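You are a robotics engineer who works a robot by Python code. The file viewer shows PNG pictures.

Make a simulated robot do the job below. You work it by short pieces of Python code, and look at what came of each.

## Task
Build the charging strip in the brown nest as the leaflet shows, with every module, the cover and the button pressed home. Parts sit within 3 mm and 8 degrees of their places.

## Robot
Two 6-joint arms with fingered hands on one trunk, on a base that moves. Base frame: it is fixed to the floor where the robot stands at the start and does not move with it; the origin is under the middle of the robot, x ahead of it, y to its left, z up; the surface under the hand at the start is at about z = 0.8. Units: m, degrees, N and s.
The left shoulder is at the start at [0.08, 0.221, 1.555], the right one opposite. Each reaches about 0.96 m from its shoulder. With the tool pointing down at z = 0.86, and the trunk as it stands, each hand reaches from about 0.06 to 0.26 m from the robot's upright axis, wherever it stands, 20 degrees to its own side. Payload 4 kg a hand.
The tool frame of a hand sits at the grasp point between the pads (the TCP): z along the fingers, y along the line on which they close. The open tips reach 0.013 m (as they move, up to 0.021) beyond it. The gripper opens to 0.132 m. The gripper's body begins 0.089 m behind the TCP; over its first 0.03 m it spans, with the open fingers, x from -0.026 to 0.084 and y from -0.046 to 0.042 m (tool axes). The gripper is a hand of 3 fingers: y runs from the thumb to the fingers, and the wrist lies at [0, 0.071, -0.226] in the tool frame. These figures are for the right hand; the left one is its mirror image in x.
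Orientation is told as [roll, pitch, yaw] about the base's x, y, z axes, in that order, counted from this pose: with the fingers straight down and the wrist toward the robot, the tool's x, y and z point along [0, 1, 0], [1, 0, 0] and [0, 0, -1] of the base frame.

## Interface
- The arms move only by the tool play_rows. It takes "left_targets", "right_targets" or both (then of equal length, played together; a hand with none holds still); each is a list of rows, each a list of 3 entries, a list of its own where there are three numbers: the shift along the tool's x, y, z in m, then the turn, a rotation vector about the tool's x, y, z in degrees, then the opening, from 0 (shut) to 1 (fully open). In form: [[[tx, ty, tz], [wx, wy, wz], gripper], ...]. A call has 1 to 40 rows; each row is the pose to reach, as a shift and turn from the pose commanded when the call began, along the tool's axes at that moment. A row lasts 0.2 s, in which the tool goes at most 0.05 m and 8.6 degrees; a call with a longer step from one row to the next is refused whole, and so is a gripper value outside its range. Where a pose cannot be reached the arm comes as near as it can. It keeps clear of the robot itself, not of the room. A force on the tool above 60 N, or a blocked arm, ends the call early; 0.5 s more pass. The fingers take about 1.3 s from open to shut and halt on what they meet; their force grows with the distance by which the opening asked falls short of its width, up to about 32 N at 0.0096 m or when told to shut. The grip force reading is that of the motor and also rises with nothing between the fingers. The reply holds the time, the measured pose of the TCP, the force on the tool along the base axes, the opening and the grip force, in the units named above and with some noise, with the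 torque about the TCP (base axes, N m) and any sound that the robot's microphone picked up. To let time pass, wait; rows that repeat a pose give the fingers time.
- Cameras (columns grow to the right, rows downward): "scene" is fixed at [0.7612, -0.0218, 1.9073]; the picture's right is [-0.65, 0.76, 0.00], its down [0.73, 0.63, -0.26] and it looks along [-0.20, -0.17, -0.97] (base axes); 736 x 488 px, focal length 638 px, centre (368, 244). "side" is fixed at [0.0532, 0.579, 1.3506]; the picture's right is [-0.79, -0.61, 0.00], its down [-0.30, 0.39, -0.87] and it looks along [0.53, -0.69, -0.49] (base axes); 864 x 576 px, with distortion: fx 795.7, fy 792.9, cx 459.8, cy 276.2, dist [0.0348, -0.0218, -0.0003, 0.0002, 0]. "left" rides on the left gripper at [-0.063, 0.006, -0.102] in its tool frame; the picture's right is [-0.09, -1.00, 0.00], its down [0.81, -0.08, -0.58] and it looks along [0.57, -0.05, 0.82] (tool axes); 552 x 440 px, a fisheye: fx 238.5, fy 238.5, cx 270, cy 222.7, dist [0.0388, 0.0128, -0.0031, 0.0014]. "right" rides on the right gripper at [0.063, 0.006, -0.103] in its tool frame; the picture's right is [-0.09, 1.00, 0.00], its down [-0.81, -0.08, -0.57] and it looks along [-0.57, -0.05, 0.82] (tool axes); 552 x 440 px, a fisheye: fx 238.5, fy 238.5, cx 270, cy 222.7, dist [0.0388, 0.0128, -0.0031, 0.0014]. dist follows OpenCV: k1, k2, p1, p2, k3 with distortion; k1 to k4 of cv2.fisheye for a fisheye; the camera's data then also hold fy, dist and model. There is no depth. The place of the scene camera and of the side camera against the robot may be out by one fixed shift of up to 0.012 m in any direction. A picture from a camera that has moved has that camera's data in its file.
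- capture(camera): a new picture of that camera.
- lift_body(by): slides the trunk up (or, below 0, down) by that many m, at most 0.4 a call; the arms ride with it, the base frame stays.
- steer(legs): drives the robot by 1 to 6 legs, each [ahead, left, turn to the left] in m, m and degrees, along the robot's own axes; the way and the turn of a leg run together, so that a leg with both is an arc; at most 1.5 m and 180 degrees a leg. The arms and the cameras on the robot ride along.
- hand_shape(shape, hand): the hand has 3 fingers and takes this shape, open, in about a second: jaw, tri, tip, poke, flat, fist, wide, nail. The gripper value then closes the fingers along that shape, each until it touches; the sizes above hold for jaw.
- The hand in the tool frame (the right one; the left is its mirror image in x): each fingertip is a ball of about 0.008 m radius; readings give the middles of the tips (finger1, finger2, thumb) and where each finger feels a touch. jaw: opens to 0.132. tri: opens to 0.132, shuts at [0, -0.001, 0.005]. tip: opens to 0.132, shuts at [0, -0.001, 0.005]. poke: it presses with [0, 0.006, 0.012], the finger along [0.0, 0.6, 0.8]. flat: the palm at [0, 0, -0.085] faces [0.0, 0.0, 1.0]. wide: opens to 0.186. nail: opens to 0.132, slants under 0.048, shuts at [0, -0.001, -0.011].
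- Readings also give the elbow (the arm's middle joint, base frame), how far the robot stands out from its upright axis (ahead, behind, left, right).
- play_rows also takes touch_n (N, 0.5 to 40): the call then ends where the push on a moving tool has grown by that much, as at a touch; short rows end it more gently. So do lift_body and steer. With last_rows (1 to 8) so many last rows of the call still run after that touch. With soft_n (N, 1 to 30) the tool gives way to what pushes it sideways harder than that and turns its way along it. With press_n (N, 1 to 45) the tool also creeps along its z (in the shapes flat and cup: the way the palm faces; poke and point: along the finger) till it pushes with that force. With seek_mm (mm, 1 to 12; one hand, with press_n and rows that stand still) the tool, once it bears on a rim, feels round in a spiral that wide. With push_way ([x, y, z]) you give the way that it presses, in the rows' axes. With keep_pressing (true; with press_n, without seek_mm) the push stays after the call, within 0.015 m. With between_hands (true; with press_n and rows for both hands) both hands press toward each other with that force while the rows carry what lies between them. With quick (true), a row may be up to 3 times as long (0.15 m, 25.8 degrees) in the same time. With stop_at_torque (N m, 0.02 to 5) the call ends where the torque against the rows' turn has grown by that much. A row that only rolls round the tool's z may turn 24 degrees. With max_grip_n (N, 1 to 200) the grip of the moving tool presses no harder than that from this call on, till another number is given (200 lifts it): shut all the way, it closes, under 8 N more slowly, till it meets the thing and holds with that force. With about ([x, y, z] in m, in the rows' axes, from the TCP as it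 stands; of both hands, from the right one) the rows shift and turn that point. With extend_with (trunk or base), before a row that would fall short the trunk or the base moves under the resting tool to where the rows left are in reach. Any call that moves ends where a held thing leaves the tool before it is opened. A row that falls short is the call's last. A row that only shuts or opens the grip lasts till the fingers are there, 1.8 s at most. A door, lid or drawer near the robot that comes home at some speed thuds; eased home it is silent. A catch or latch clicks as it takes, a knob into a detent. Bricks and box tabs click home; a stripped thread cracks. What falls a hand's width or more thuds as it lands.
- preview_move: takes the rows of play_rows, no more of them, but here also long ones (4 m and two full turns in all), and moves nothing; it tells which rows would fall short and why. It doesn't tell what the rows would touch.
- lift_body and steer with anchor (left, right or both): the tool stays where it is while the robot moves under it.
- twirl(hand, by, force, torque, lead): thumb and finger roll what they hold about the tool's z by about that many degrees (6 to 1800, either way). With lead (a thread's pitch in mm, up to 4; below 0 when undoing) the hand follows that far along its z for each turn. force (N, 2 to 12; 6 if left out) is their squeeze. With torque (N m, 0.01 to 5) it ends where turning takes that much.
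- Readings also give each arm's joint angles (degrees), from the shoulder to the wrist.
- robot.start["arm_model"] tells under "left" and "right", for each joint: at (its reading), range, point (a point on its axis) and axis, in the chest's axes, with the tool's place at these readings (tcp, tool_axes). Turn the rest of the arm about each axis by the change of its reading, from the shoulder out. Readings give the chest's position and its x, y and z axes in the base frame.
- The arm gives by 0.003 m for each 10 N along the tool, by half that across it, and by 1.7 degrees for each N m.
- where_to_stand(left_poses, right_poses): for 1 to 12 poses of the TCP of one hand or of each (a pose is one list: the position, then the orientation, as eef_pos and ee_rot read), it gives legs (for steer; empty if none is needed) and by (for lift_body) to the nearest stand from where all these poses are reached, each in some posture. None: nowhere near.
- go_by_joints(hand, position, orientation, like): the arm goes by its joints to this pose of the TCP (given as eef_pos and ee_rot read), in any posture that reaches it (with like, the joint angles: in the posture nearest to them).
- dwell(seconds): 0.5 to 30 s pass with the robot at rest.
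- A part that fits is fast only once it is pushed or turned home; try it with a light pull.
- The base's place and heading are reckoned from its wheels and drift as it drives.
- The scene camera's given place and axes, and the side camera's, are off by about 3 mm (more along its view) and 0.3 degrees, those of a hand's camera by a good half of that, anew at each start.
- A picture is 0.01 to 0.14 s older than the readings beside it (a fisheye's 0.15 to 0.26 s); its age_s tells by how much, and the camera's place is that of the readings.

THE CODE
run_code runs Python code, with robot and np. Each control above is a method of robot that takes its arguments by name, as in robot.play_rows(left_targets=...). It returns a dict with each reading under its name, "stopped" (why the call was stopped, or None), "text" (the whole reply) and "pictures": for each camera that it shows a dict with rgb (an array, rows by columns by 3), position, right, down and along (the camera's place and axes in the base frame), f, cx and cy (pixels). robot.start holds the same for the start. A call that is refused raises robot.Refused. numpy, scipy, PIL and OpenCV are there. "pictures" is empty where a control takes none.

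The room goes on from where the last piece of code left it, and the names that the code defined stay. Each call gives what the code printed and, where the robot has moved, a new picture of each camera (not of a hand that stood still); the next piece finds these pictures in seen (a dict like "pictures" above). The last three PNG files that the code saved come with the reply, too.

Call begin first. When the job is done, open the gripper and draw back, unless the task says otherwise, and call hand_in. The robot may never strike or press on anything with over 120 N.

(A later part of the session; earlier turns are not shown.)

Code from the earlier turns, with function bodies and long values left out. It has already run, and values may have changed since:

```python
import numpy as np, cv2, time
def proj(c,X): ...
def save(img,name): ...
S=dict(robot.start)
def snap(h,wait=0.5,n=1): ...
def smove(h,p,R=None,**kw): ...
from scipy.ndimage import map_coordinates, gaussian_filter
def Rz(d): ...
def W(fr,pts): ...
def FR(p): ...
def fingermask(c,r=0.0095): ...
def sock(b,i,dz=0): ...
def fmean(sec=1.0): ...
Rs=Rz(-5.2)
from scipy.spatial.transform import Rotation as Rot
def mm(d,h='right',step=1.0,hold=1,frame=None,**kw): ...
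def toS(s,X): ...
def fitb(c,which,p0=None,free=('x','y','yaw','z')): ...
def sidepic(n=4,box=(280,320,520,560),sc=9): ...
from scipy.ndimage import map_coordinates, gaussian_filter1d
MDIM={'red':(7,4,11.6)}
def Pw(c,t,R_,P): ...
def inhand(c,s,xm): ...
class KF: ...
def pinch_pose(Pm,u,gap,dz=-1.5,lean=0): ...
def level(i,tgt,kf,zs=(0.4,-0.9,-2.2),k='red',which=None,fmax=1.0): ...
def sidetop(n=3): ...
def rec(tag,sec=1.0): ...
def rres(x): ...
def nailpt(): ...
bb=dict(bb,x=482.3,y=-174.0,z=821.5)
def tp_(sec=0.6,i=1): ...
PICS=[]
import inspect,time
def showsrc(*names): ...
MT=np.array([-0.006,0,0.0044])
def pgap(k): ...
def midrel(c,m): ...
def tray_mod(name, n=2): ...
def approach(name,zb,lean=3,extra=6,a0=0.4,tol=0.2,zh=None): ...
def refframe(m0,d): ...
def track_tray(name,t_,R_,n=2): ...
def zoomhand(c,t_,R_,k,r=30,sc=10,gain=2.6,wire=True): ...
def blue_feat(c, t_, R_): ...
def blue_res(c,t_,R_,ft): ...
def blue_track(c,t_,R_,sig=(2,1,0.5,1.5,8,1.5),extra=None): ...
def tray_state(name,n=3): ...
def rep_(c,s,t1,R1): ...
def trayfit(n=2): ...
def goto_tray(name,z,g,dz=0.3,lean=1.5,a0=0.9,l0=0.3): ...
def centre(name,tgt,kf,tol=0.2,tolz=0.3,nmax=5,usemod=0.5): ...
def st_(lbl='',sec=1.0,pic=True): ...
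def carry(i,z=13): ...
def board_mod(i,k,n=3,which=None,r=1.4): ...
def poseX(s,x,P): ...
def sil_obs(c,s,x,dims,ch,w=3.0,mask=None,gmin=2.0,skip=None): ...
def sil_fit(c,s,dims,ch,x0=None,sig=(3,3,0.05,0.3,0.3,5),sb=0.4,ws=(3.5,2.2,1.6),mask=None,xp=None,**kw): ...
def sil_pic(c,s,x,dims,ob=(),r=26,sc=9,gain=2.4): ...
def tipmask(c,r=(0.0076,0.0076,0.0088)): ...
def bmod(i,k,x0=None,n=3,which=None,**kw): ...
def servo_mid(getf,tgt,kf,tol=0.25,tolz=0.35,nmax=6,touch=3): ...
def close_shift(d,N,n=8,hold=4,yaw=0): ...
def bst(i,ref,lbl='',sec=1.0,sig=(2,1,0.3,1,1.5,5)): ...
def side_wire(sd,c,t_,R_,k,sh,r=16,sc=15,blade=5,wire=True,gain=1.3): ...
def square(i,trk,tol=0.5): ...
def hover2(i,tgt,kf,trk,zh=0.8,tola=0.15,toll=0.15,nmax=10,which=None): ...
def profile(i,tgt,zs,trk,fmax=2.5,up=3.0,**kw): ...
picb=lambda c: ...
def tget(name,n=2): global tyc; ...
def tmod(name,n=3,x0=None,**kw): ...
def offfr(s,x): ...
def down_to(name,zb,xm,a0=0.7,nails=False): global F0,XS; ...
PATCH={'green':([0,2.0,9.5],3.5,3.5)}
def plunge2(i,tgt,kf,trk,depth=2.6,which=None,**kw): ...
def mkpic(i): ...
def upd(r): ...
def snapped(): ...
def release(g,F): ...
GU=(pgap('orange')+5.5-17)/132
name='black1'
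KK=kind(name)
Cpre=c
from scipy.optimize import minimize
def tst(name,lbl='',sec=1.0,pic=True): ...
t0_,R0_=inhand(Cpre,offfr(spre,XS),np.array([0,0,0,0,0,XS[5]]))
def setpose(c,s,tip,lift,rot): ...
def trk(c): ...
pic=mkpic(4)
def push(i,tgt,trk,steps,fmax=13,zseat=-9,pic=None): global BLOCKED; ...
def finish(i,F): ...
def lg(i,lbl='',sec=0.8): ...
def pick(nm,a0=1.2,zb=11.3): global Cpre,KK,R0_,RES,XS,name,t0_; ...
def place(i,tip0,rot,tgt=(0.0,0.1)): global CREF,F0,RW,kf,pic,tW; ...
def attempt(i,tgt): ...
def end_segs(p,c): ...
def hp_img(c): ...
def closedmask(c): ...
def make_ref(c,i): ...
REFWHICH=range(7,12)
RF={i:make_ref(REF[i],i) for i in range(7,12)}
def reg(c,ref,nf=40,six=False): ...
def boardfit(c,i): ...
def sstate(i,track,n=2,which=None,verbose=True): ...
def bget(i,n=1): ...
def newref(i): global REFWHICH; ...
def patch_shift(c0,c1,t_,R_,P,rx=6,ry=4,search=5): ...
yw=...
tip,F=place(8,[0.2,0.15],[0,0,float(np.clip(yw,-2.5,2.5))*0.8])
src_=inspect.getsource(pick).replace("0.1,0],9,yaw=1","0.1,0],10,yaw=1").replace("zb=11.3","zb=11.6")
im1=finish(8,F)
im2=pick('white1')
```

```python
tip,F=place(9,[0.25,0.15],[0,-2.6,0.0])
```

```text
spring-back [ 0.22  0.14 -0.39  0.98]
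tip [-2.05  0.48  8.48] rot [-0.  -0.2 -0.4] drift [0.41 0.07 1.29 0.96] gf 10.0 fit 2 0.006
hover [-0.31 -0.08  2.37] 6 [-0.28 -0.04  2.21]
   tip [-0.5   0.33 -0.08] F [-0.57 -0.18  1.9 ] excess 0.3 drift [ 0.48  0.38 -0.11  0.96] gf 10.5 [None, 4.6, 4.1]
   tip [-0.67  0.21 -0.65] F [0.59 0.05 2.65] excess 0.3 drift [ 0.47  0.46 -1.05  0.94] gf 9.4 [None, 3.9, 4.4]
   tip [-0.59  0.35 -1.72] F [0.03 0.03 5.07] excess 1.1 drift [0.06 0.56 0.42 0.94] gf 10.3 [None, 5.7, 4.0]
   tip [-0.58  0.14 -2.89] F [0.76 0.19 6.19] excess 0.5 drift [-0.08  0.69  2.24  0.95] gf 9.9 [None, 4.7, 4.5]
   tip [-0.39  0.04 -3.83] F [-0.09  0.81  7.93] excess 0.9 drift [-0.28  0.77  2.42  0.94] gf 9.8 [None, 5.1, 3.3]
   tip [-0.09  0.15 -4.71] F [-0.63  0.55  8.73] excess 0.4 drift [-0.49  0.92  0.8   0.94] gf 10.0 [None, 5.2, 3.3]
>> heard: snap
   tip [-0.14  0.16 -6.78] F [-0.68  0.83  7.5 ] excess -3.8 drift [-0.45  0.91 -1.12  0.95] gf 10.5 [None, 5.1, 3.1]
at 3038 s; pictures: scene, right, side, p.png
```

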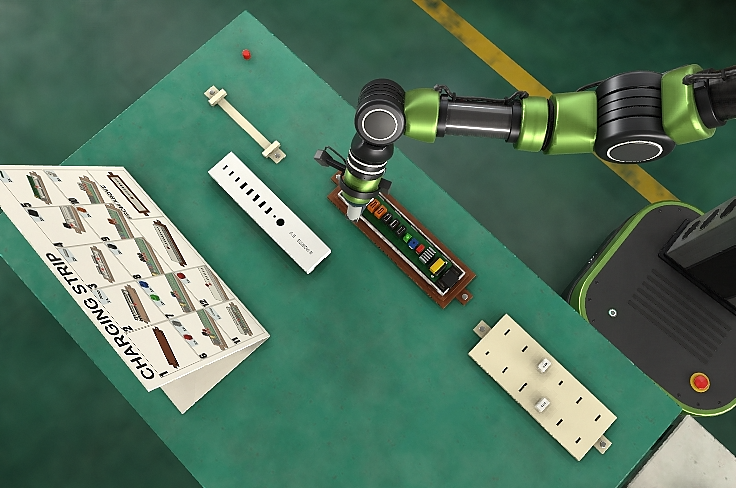

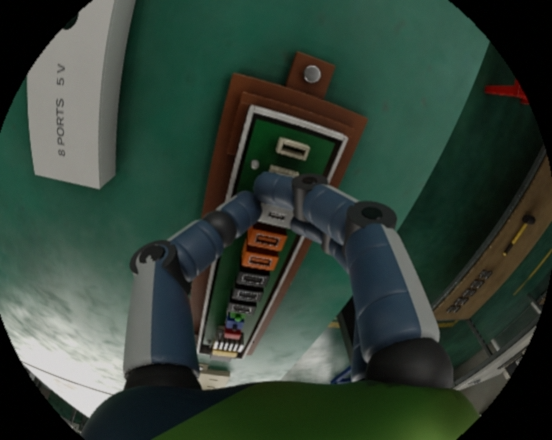

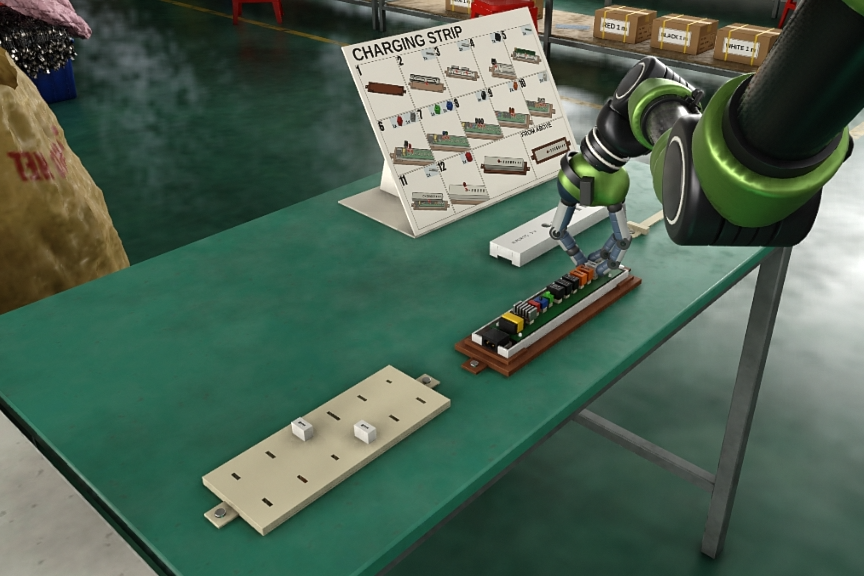

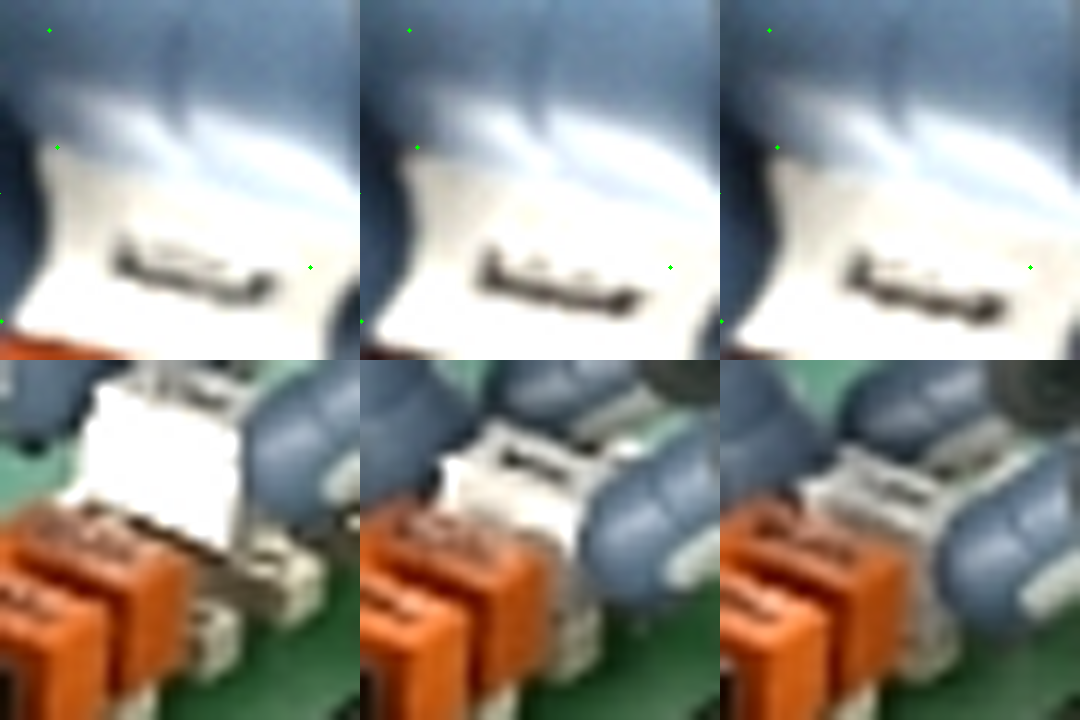

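```python
im1=finish(9,F); save(im1,'q.png'); newref(10)
im2=pick('white2'); save(im2,'p.png')
```

```text
unloaded [-0.2   0.44  3.09]
open [-0.42 -0.39  0.05] None
heard since []
ref 10 old landmarks [-0.83  1.03 16.59] sockets [-0.89  1.12 16.59] 109 0.14
[-0.29  0.13  0.   -0.01 -0.07  1.81  0.21] 0.13 56
  mid [ 1.81 -0.39 30.63] F [ 0.4  0.3 -0.4] None
  mid [ 1.46  0.43 18.06] F [-0.4 -0.5 -0.8] None
  module [-0.64  0.12 -0.   -0.37  0.13  2.37  0.22] 0.31 56
  mid [ 1.8   0.41 18.06] F [ 0.2 -1.4 -0.2] None
  mid [ 0.89 -0.6  11.97] F [-0.3  0.7 -0.6] None
  mid [ 1.07 -0.43 11.6 ] F [-0.5  0.2  0.6] None
  mid [ 1.05 -0.44 11.6 ] F [-0.9 -0.3  0.2] None
  mid [ 1.94  0.49 11.18] F [-0.4  1.   0.3] None
  mid [ 0.68  0.63 11.84] F [0.  0.1 0. ] None
  module [ 0.22  0.28 -0.   -0.65  0.43  2.13  0.21] 0.23 55 mid [ 0.7   0.61 11.79]
Traceback (most recent call last):
  File "code291", line 2, in <module>
    im2=pick('white2'); save(im2,'p.png')
AssertionError
at 3068 s; pictures: scene, right, side, q.png
```

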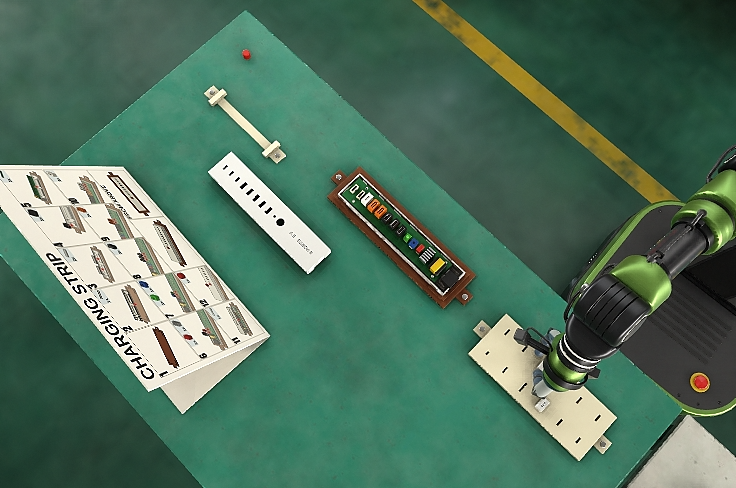

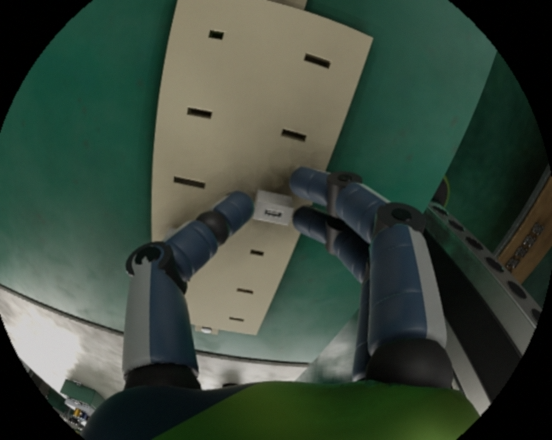

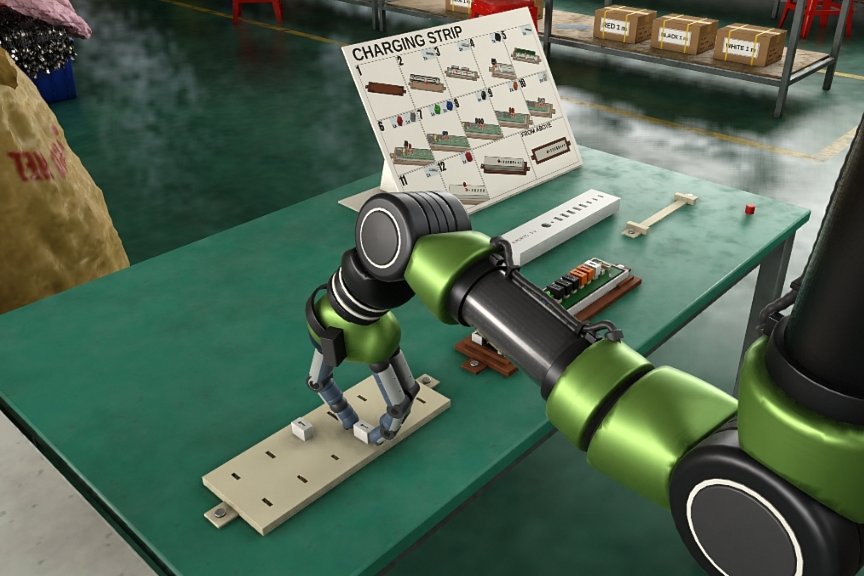

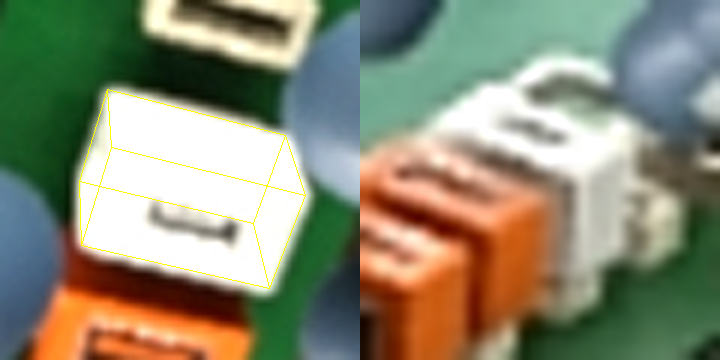

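```python
def port_xy(c,s,k='white'):
    A,L=np.meshgrid(np.arange(-7,7.01,0.2),np.arange(-3.5,3.51,0.2)); uv=proj(c,W(FR(s),np.c_[A.ravel(),L.ravel(),np.full(A.size,14.0)]))
    v=map_coordinates(c['rgb'][...,0].astype(float),[uv[:,1],uv[:,0]],order=1).reshape(A.shape); w=np.clip(np.percentile(v,60)*0.85-v,0,None); w=np.minimum(w,0.5*w.max())
    pa=w.max(0); idx=np.where(pa>0.5*pa.max())[0]
    return np.array([(A[0,idx[0]]+A[0,idx[-1]])/2,(w*L).sum()/w.sum(),A[0,idx[-1]]-A[0,idx[0]]])
print('white1 pre',port_xy(Cpre if False else RES[0][0],RES[0][1]).round(2))
c,s=tget('white2',4); print('white2',port_xy(c,s).round(2),midrel(c,s).round(2))
XS=np.array([0.0,0.2,0,0,0,2.1,0]); kf=KF(); get=lambda: (lambda c,s:(c,offfr(s,XS)))(*tget('white2',1))
servo_mid(get,[1.1,0,11.6],kf,tol=0.35,tolz=0.5,nmax=4)
c,s,x2,ob,e=tmod('white2',n=4,x0=XS); print(x2.round(2),port_xy(c,s).round(2),midrel(c,s).round(2))
save(sil_pic(c,s,x2,MDIM[KK],ob,r=26,sc=10,gain=1.6),'p.png')
```

```text
white1 pre [0.2  0.38 8.8 ]
white2 [0.3  0.62 9.  ] [ 0.08  0.74 11.83]
  mid [ 0.07  0.52 11.8 ] F [ 0.3 -0.   0.3] None
  mid [ 0.91 -0.08 11.35] F [ 0.2 -0.6  0.5] None
[-0.01  0.29 -0.   -0.24  0.22  2.18  0.2 ] [0.1  0.61 9.  ] [ 0.89  0.16 11.39]
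at 3071 s; pictures: scene, side, p.png
```

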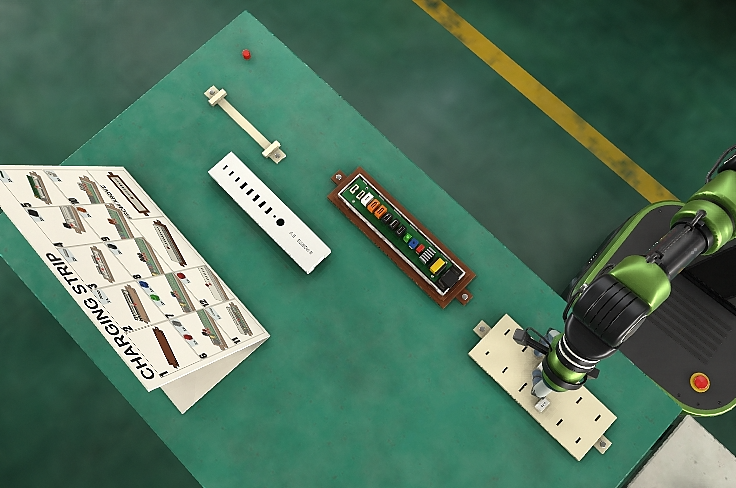

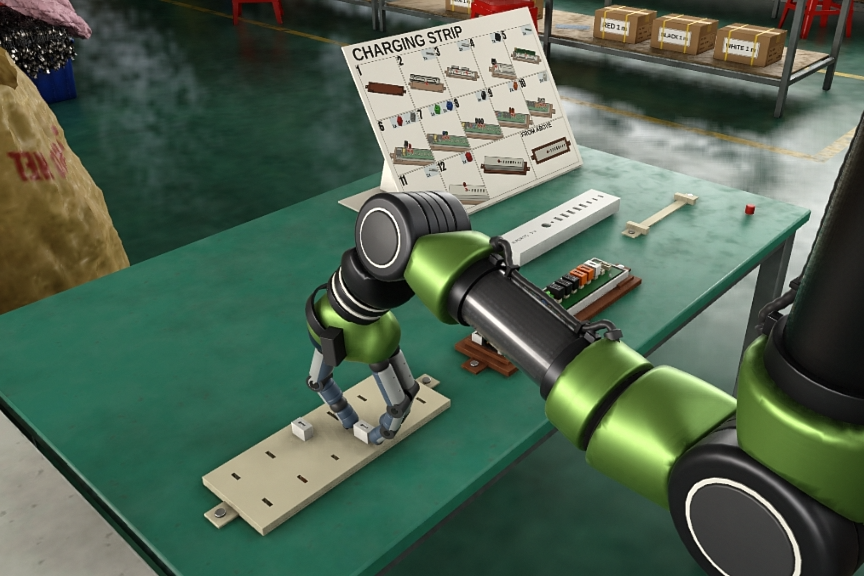

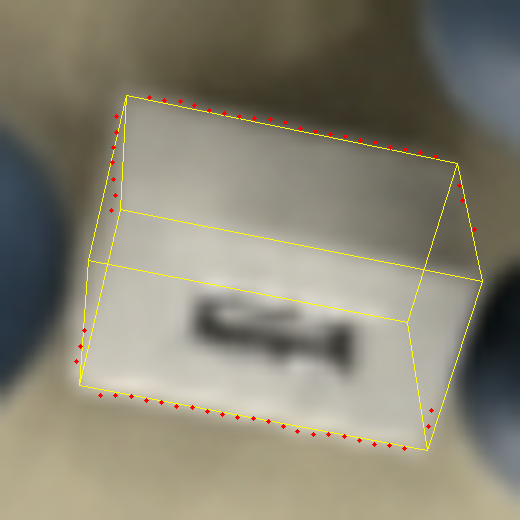

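```python
def close_stages(c,s,yaw0=0.3):
    global Cpre,t0_,R0_,RES
    Cpre=c; t0_,R0_=inhand(c,offfr(s,XS),np.array([0,0,0,0,0,XS[5]])); PICS.clear()
    close_shift([0.4,0.2,0],3,yaw=yaw0); r1=tst(name,'3N')
    mm([np.clip(-r1[4][0]*0.5,-0.7,0.7),np.clip(-r1[4][1]*0.5,-0.5,0.5),2.5],step=0.8); r2=tst(name,'up',pic=False)
    close_shift([0.4+np.clip(0.4*r2[2][0],-0.5,0.6),0.1,0],10,yaw=0.7,n=6); r3=tst(name,'10N',sec=3,pic=False); print('   ',S['right_fingertips'])
    mm([np.clip(0.5*r3[2][0],-0.5,0.5),np.clip(0.4*r3[2][1],-0.5,0.5),0.8],step=0.8); r4=tst(name,'10N+',sec=2)
    RES=(r1,r2,r4); return np.hstack(PICS)
F0=fmean(2.0); XS=np.array([-0.05,0.25,0,0,0,2.1,0]); save(close_stages(c,s,yaw0=-1),'p.png')
```

```text
3N mid [ 1.36  0.41 11.14] F [-0.28  0.11  0.19] gf 3.2 shift [-1.55 -0.13 -2.61  0.94] top [-1.12  0.36 13.76] yaw -1.5 touch z [None, 5.0, 4.8]
up mid [ 2.83 -0.35 13.68] F [-0.97  0.08 -0.25] gf 3.2 shift [-1.63 -0.38 -4.35  0.96] top [ 0.28 -0.65 16.3 ] yaw -3.2 touch z [None, 5.0, 4.8]
10N mid [ 2.21  0.27 14.  ] F [-0.06 -0.04 -0.08] gf 9.5 shift [-2.1  -0.39 -1.37  0.94] top [-0.81 -0.07 16.62] yaw 0.2 touch z [None, 5.2, 3.9]
    [[0.012, 0.0, 0.0018], [-0.012, 0.0179, 0.0065], [0.0002, -0.0136, 0.0036]]
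10N+ mid [ 1.78 -0.27 14.55] F [ 0.4   0.03 -0.31] gf 9.8 shift [-1.97 -0.43 -0.86  0.95] top [-1.11 -0.65 17.17] yaw 0.7 touch z [None, 5.1, 4.1]
at 3089 s; pictures: scene, right, side, p.png
```

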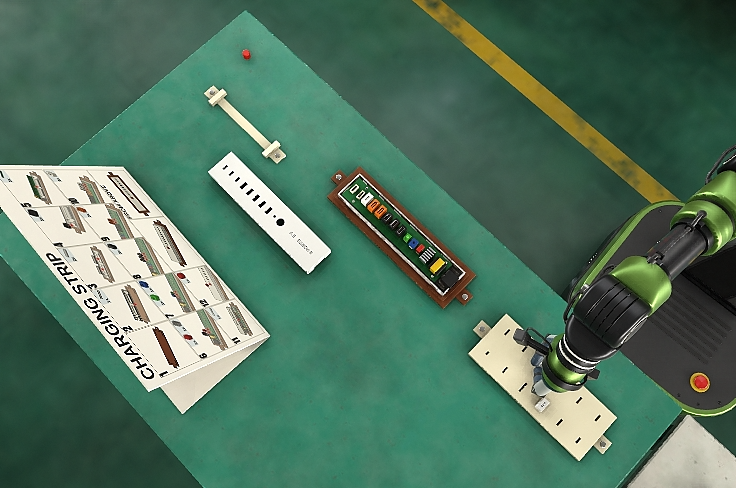

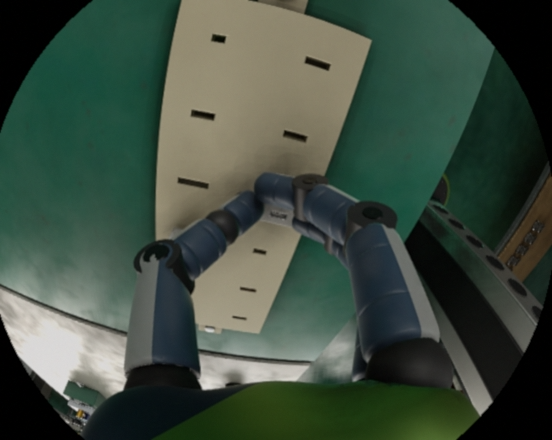

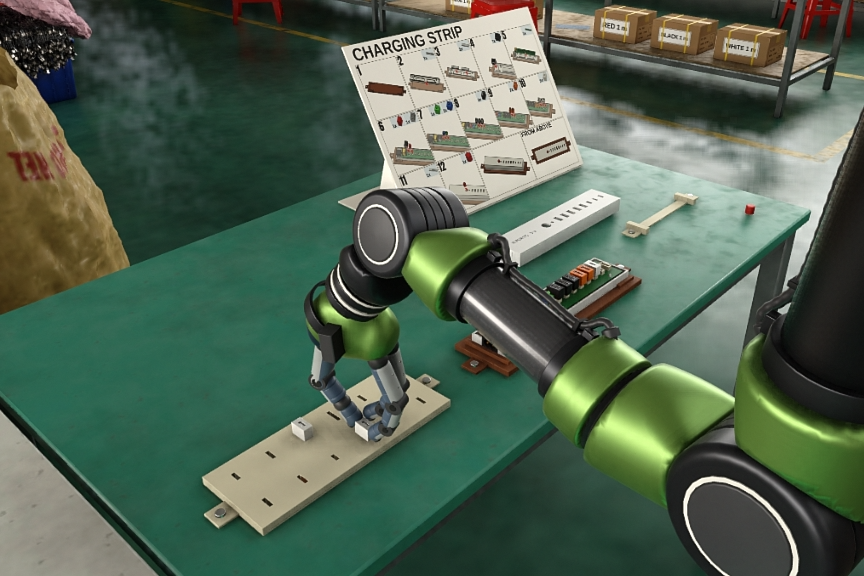

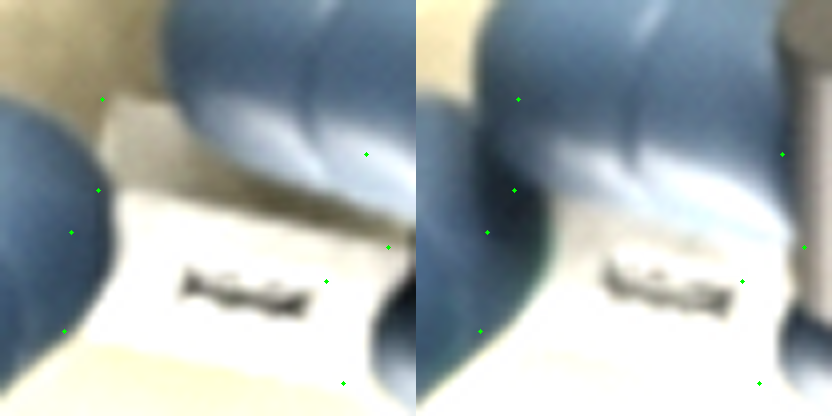

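```python
tip,F=place(10,[-0.4,-0.5],[0,-2.1,-0.5])
```

```text
spring-back [-0.03  0.06 -1.36  0.99]
tip [-2.66  2.59  8.6 ] rot [ 0.2 -0.1 -0. ] drift [ 0.08  0.06 -0.99  0.98] gf 9.8 fit 3 0.013
hover [ 0.09 -0.13  2.08] 7 [ 0.07 -0.06  2.16]
   tip [0.42 0.35 0.23] F [-0.53 -0.21  0.68] excess -0.4 drift [-0.01 -0.05  1.08  0.97] gf 10.7 [None, 5.1, 4.1]
   tip [ 0.12  0.17 -0.94] F [-0.34 -0.27  1.89] excess -0.9 drift [-0.21  0.02 -2.42  0.94] gf 9.9 [None, 4.9, 3.7]
   tip [ 0.13  0.01 -2.08] F [0.02 0.33 4.05] excess -0.4 drift [-0.37  0.16 -2.16  0.94] gf 9.8 [None, 4.5, 3.2]
   tip [ 0.18 -0.48 -2.94] F [-0.29  0.16  5.72] excess 0.0 drift [-0.56  0.19 -1.1   0.92] gf 9.5 [None, 5.2, 3.4]
   tip [ 0.25  0.34 -4.13] F [-0.43 -0.14  6.85] excess -0.6 drift [-0.71  0.42 -0.71  0.95] gf 9.8 [None, 5.1, 3.3]
   tip [ 0.34 -0.2  -4.77] F [-0.74  0.06  7.97] excess -0.4 drift [-0.8   0.49 -2.3   0.95] gf 10.2 [None, 4.8, 3.7]
   tip [ 0.52  0.03 -5.73] F [-0.73 -0.03  8.47] excess -1.3 drift [-0.75  0.85 -1.58  0.93] gf 10.1 [None, 4.1, 4.3]
>> heard: snap
   tip [ 0.14  0.3  -7.42] F [-0.39  0.1   9.65] excess -2.6 drift [-0.77  0.87  0.55  0.94] gf 9.8 [None, 4.9, 3.9]
at 3130 s; pictures: scene, right, side, p.png
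```

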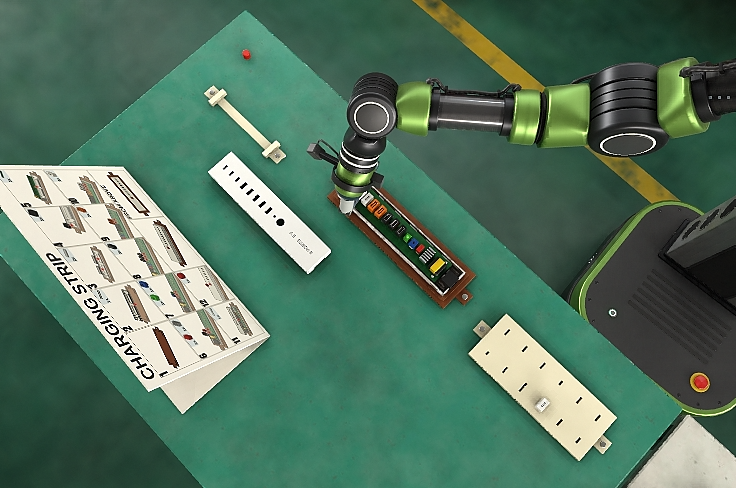

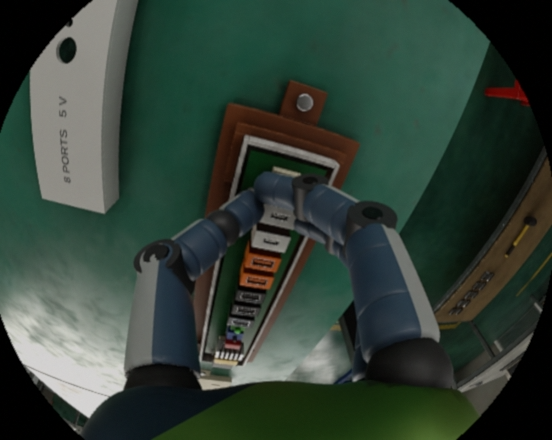

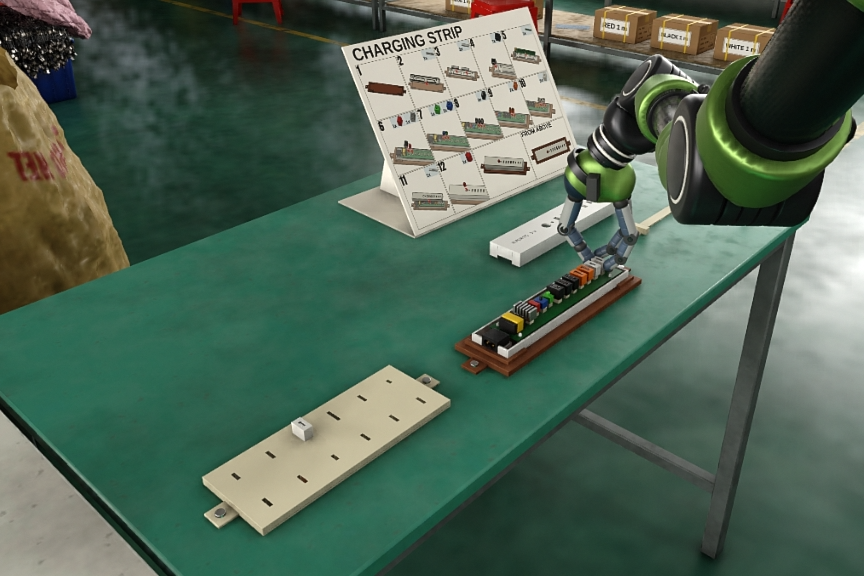

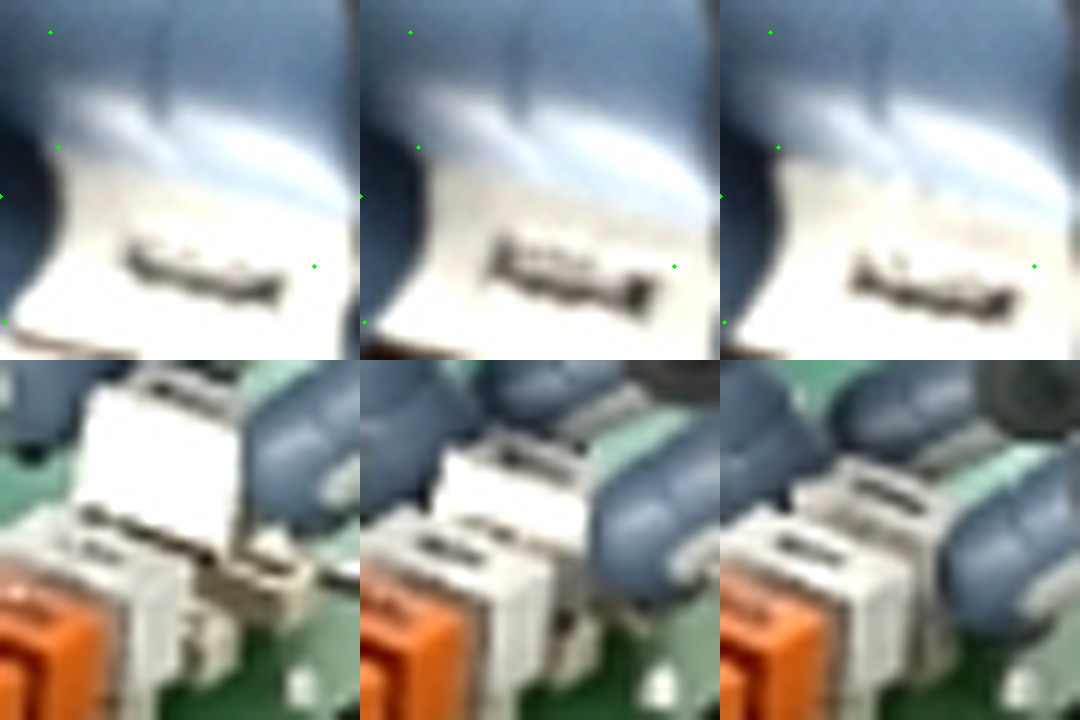

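```python
im1=finish(10,F); save(im1,'q.png'); newref(11)
name='white3'; KK='white'; goto_tray(name,30,GU,dz=-0.3,lean=3,a0=1.2,l0=0)
c,s,xm,ob,e=tmod(name,n=4); print(xm.round(2),round(e,2),len(ob))
c,s,x2,ob=down_to(name,11.6,xm,a0=1.2); pp=port_xy(c,s); print('port',pp.round(2))
XS=np.array([(xm[0]+x2[0]+pp[0]-0.2)/3,(xm[1]+x2[1])/2,0,0,0,(xm[5]+x2[5])/2,0]); print(XS.round(2),midrel(c,offfr(s,XS)).round(2))
F0=fmean(2.0); save(close_stages(c,s),'p.png')
```

```text
unloaded [-0.62 -0.54  1.07]
open [-1.29 -0.09  0.12] [None, [-0.0093, 0.0112, 0.0058], None]
heard since []
ref 11 old landmarks [ 0.59  1.1  17.19] sockets [ 0.37  1.48 17.19] 63 0.17
[ 0.03  0.11  0.    0.01 -0.23  0.    0.22] 0.17 60
  mid [ 0.74 -1.87 29.38] F [ 1.   0.3 -0.4] None
  mid [ 1.24 -0.14 17.27] F [-0.5 -0.  -0.5] None
  module [ 0.01  0.04 -0.   -0.14 -0.11  0.16  0.21] 0.3 61
  mid [ 1.29 -0.08 17.35] F [-0.   0.1  0.5] None
  mid [ 0.99  1.   12.32] F [-0.2  0.8 -0.3] None
  mid [ 1.14 -0.3  11.79] F [-0.2 -0.5  0.3] None
  mid [ 1.31 -0.1  11.29] F [-0.5 -0.  -0.4] None
  module [-0.42  0.07 -0.   -0.4   2.54  2.06  0.16] 0.39 60 mid [ 1.33 -0.12 11.33]
port [0.2  0.47 8.8 ]
[-0.13  0.09  0.    0.    0.    1.03  0.  ] [ 1.48 -0.16 11.33]
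3N mid [ 1.87  0.48 11.91] F [ 0.03 -0.27  0.06] gf 3.1 shift [-0.4  -0.3  -3.48  0.96] top [ 0.    0.32 14.58] yaw -1.9 touch z [None, 6.1, 3.4]
up mid [ 1.92  0.51 13.88] F [-0.32  0.1  -0.05] gf 3.1 shift [-0.39 -0.33 -2.87  0.96] top [ 0.06  0.33 16.56] yaw -1.3 touch z [None, 6.4, 4.1]
10N mid [ 2.07  0.62 14.29] F [ 0.09 -0.16  0.05] gf 10.1 shift [-1.07 -0.59 -4.66  0.88] top [-0.45  0.14 16.97] yaw -2.6 touch z [None, 5.6, 3.9]
    [[0.0123, -0.0025, 0.002], [-0.0127, 0.0174, 0.006], [-0.0001, -0.0129, 0.0041]]
10N+ mid [ 2.07  0.63 14.29] F [-0.06 -0.29 -0.09] gf 9.7 shift [-1.08 -0.59 -4.34  0.88] top [-0.46  0.14 16.97] yaw -2.3 touch z [None, 6.9, 4.3]
at 3177 s; pictures: scene, right, side, q.png, p.png
```

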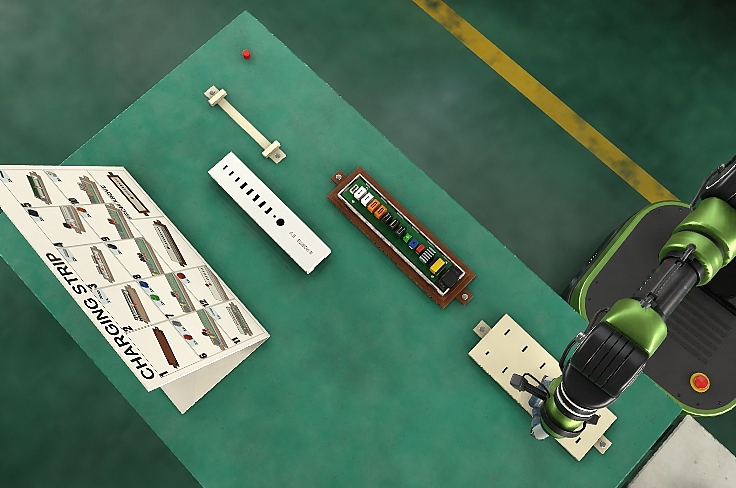

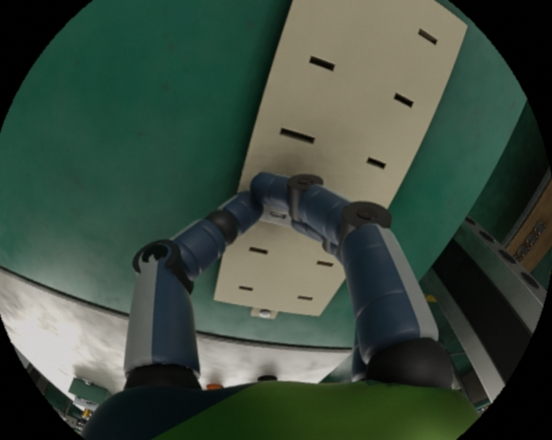

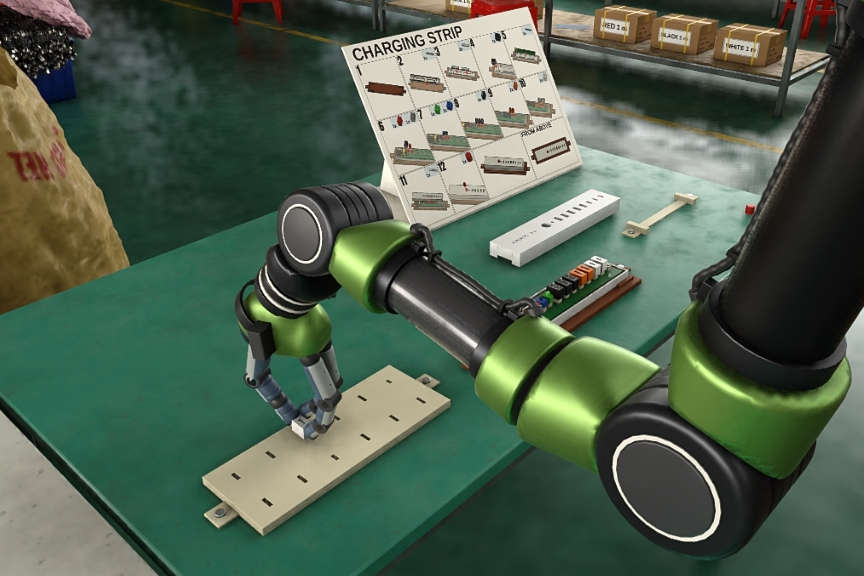

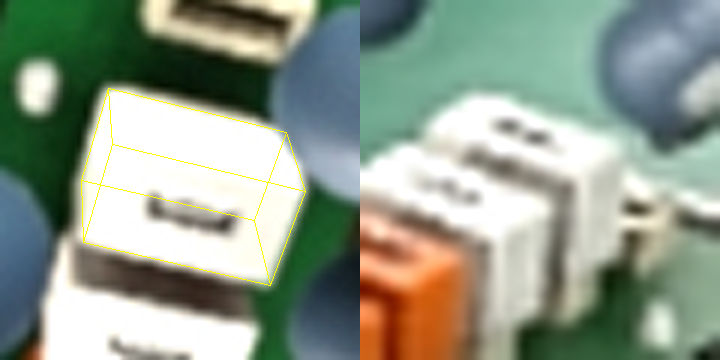

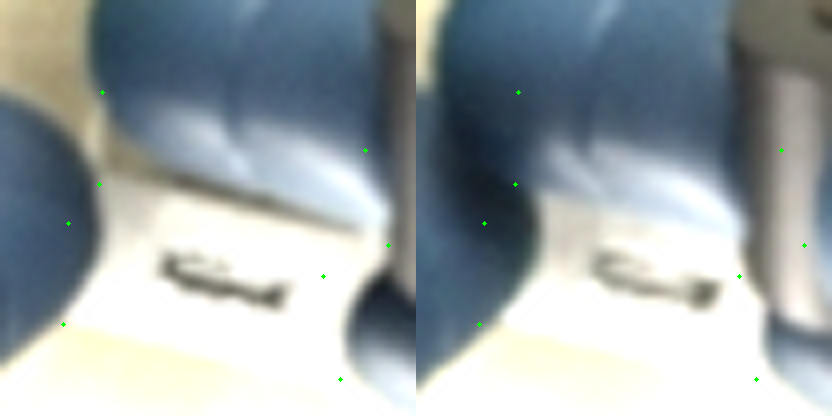

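```python
def endpic(): return sidepic(3,box=(295,355,465,545),sc=6)
def attempt(i,tgt):
    global EP
    kf.go([tgt[0],tgt[1],3.5],step=1.5,touch_n=2.5)
    c,s,tip,x,it=hover2(i,list(tgt),kf,trk,zh=2.2,tola=0.18,toll=0.2,nmax=8); print('hover',tip.round(2),it,kf.m.round(2)); EP=[endpic()]
    for st in ([2.5],[2.0]):
        tip,F=push(i,None,trk,st,pic=pic); EP.append(endpic())
    save(np.hstack(EP),'q.png'); save(np.hstack(PICS),'p.png'); return tip,F
tip,F=place(11,[0.2,0.1],[0,-1.9,-1.8],tgt=(0,0.15))
```

```text
spring-back [0.46 0.39 0.94 0.93]
tip [-2.52 -0.45  7.58] rot [ 0.2 -0.3  0.1] drift [0.05 0.1  0.61 0.98] gf 10.4 fit 2 0.01
hover [-0.48  0.2   2.27] 7 [-0.27  0.11  2.19]
   tip [ 0.04  0.29 -0.12] F [-0.1  -0.45  0.53] excess -1.1 drift [0.08 0.11 0.46 0.96] gf 9.7 [None, 5.6, 3.9]
   tip [ 0.31  0.67 -1.49] F [-0.21 -0.28  1.51] excess -2.1 drift [0.01 0.22 0.62 0.96] gf 10.3 [None, 5.9, 4.3]
at 3206 s; pictures: scene, right, side, q.png, p.png
```

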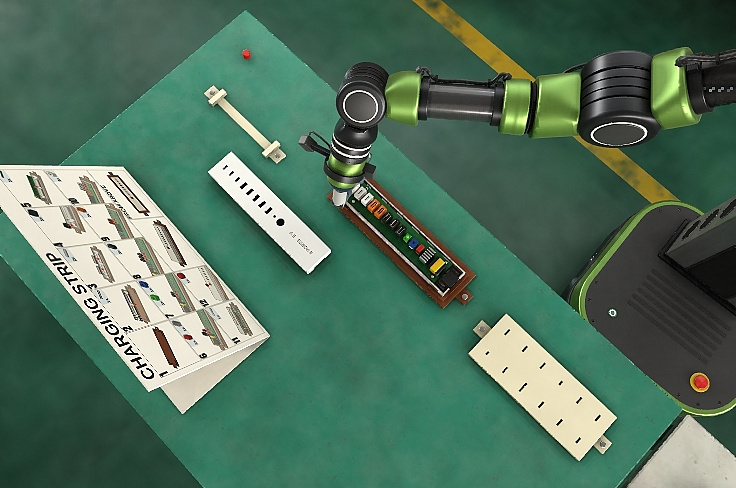

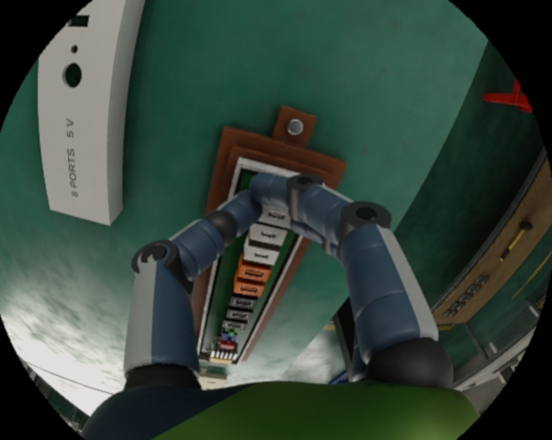

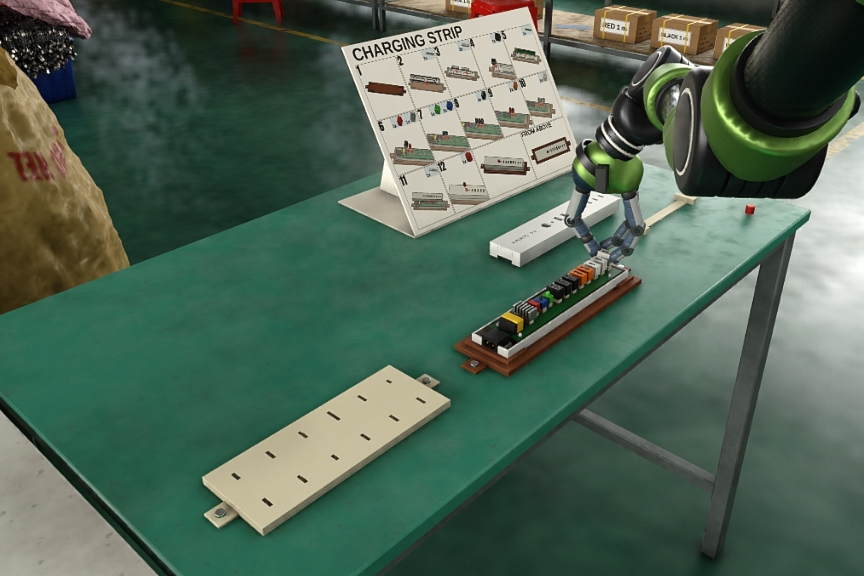

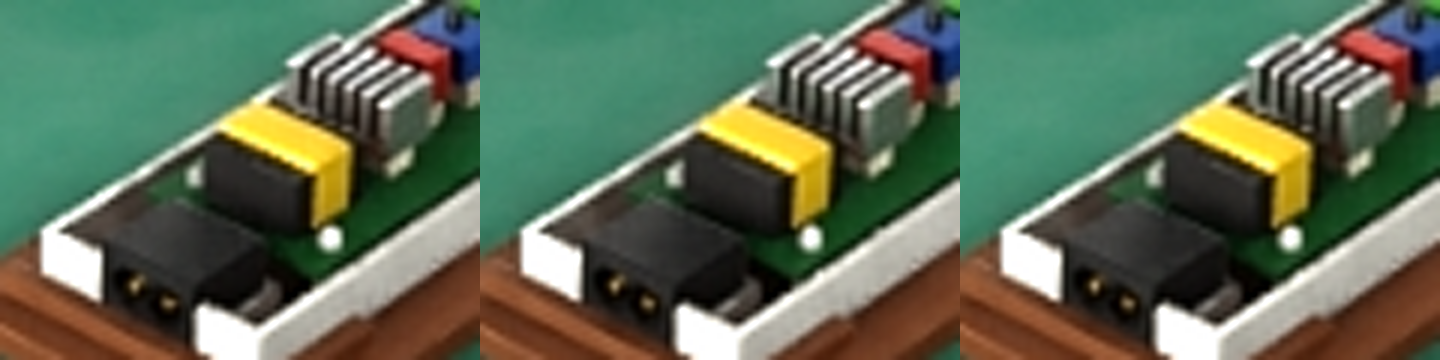

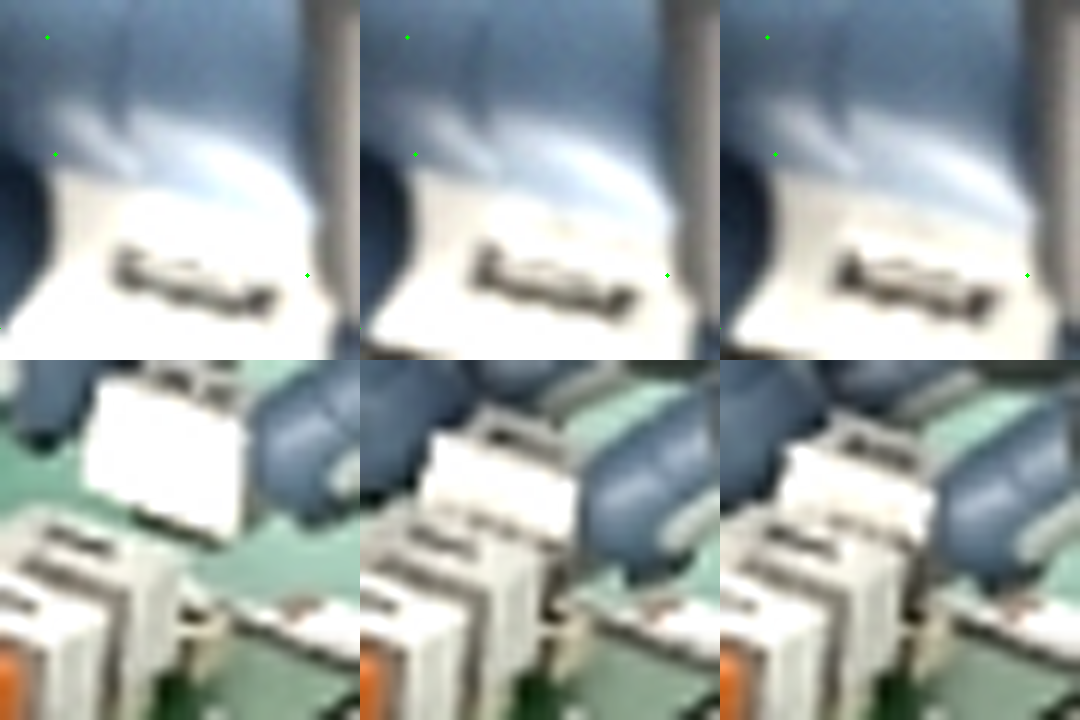

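```python
EP=[]; PICS.clear()
for st in ([1.8],[1.8],[1.6]):
    tip,F=push(11,None,trk,st,pic=pic); EP.append(endpic())
    if snapped() or BLOCKED: break
save(np.hstack(EP),'q.png'); save(np.hstack(PICS),'p.png')
```

```text
tip [ 0.12  0.35 -2.35] F [0.21 0.06 3.57] excess -1.3 drift [-0.18  0.53 -0.26  0.94] gf 9.7 [None, 4.2, 4.7]
   tip [ 0.51  0.51 -2.84] F [-1.33 -0.15  5.68] excess 0.1 drift [-0.73  0.73  1.07  0.96] gf 9.7 [None, 5.1, 2.9]
   tip [ 0.59  0.41 -3.65] F [-2.07  0.72  7.96] excess 1.2 drift [-1.08  0.8  -0.96  0.93] gf 9.8 [None, 4.9, 3.3]
at 3213 s; pictures: scene, side, q.png, p.png
```

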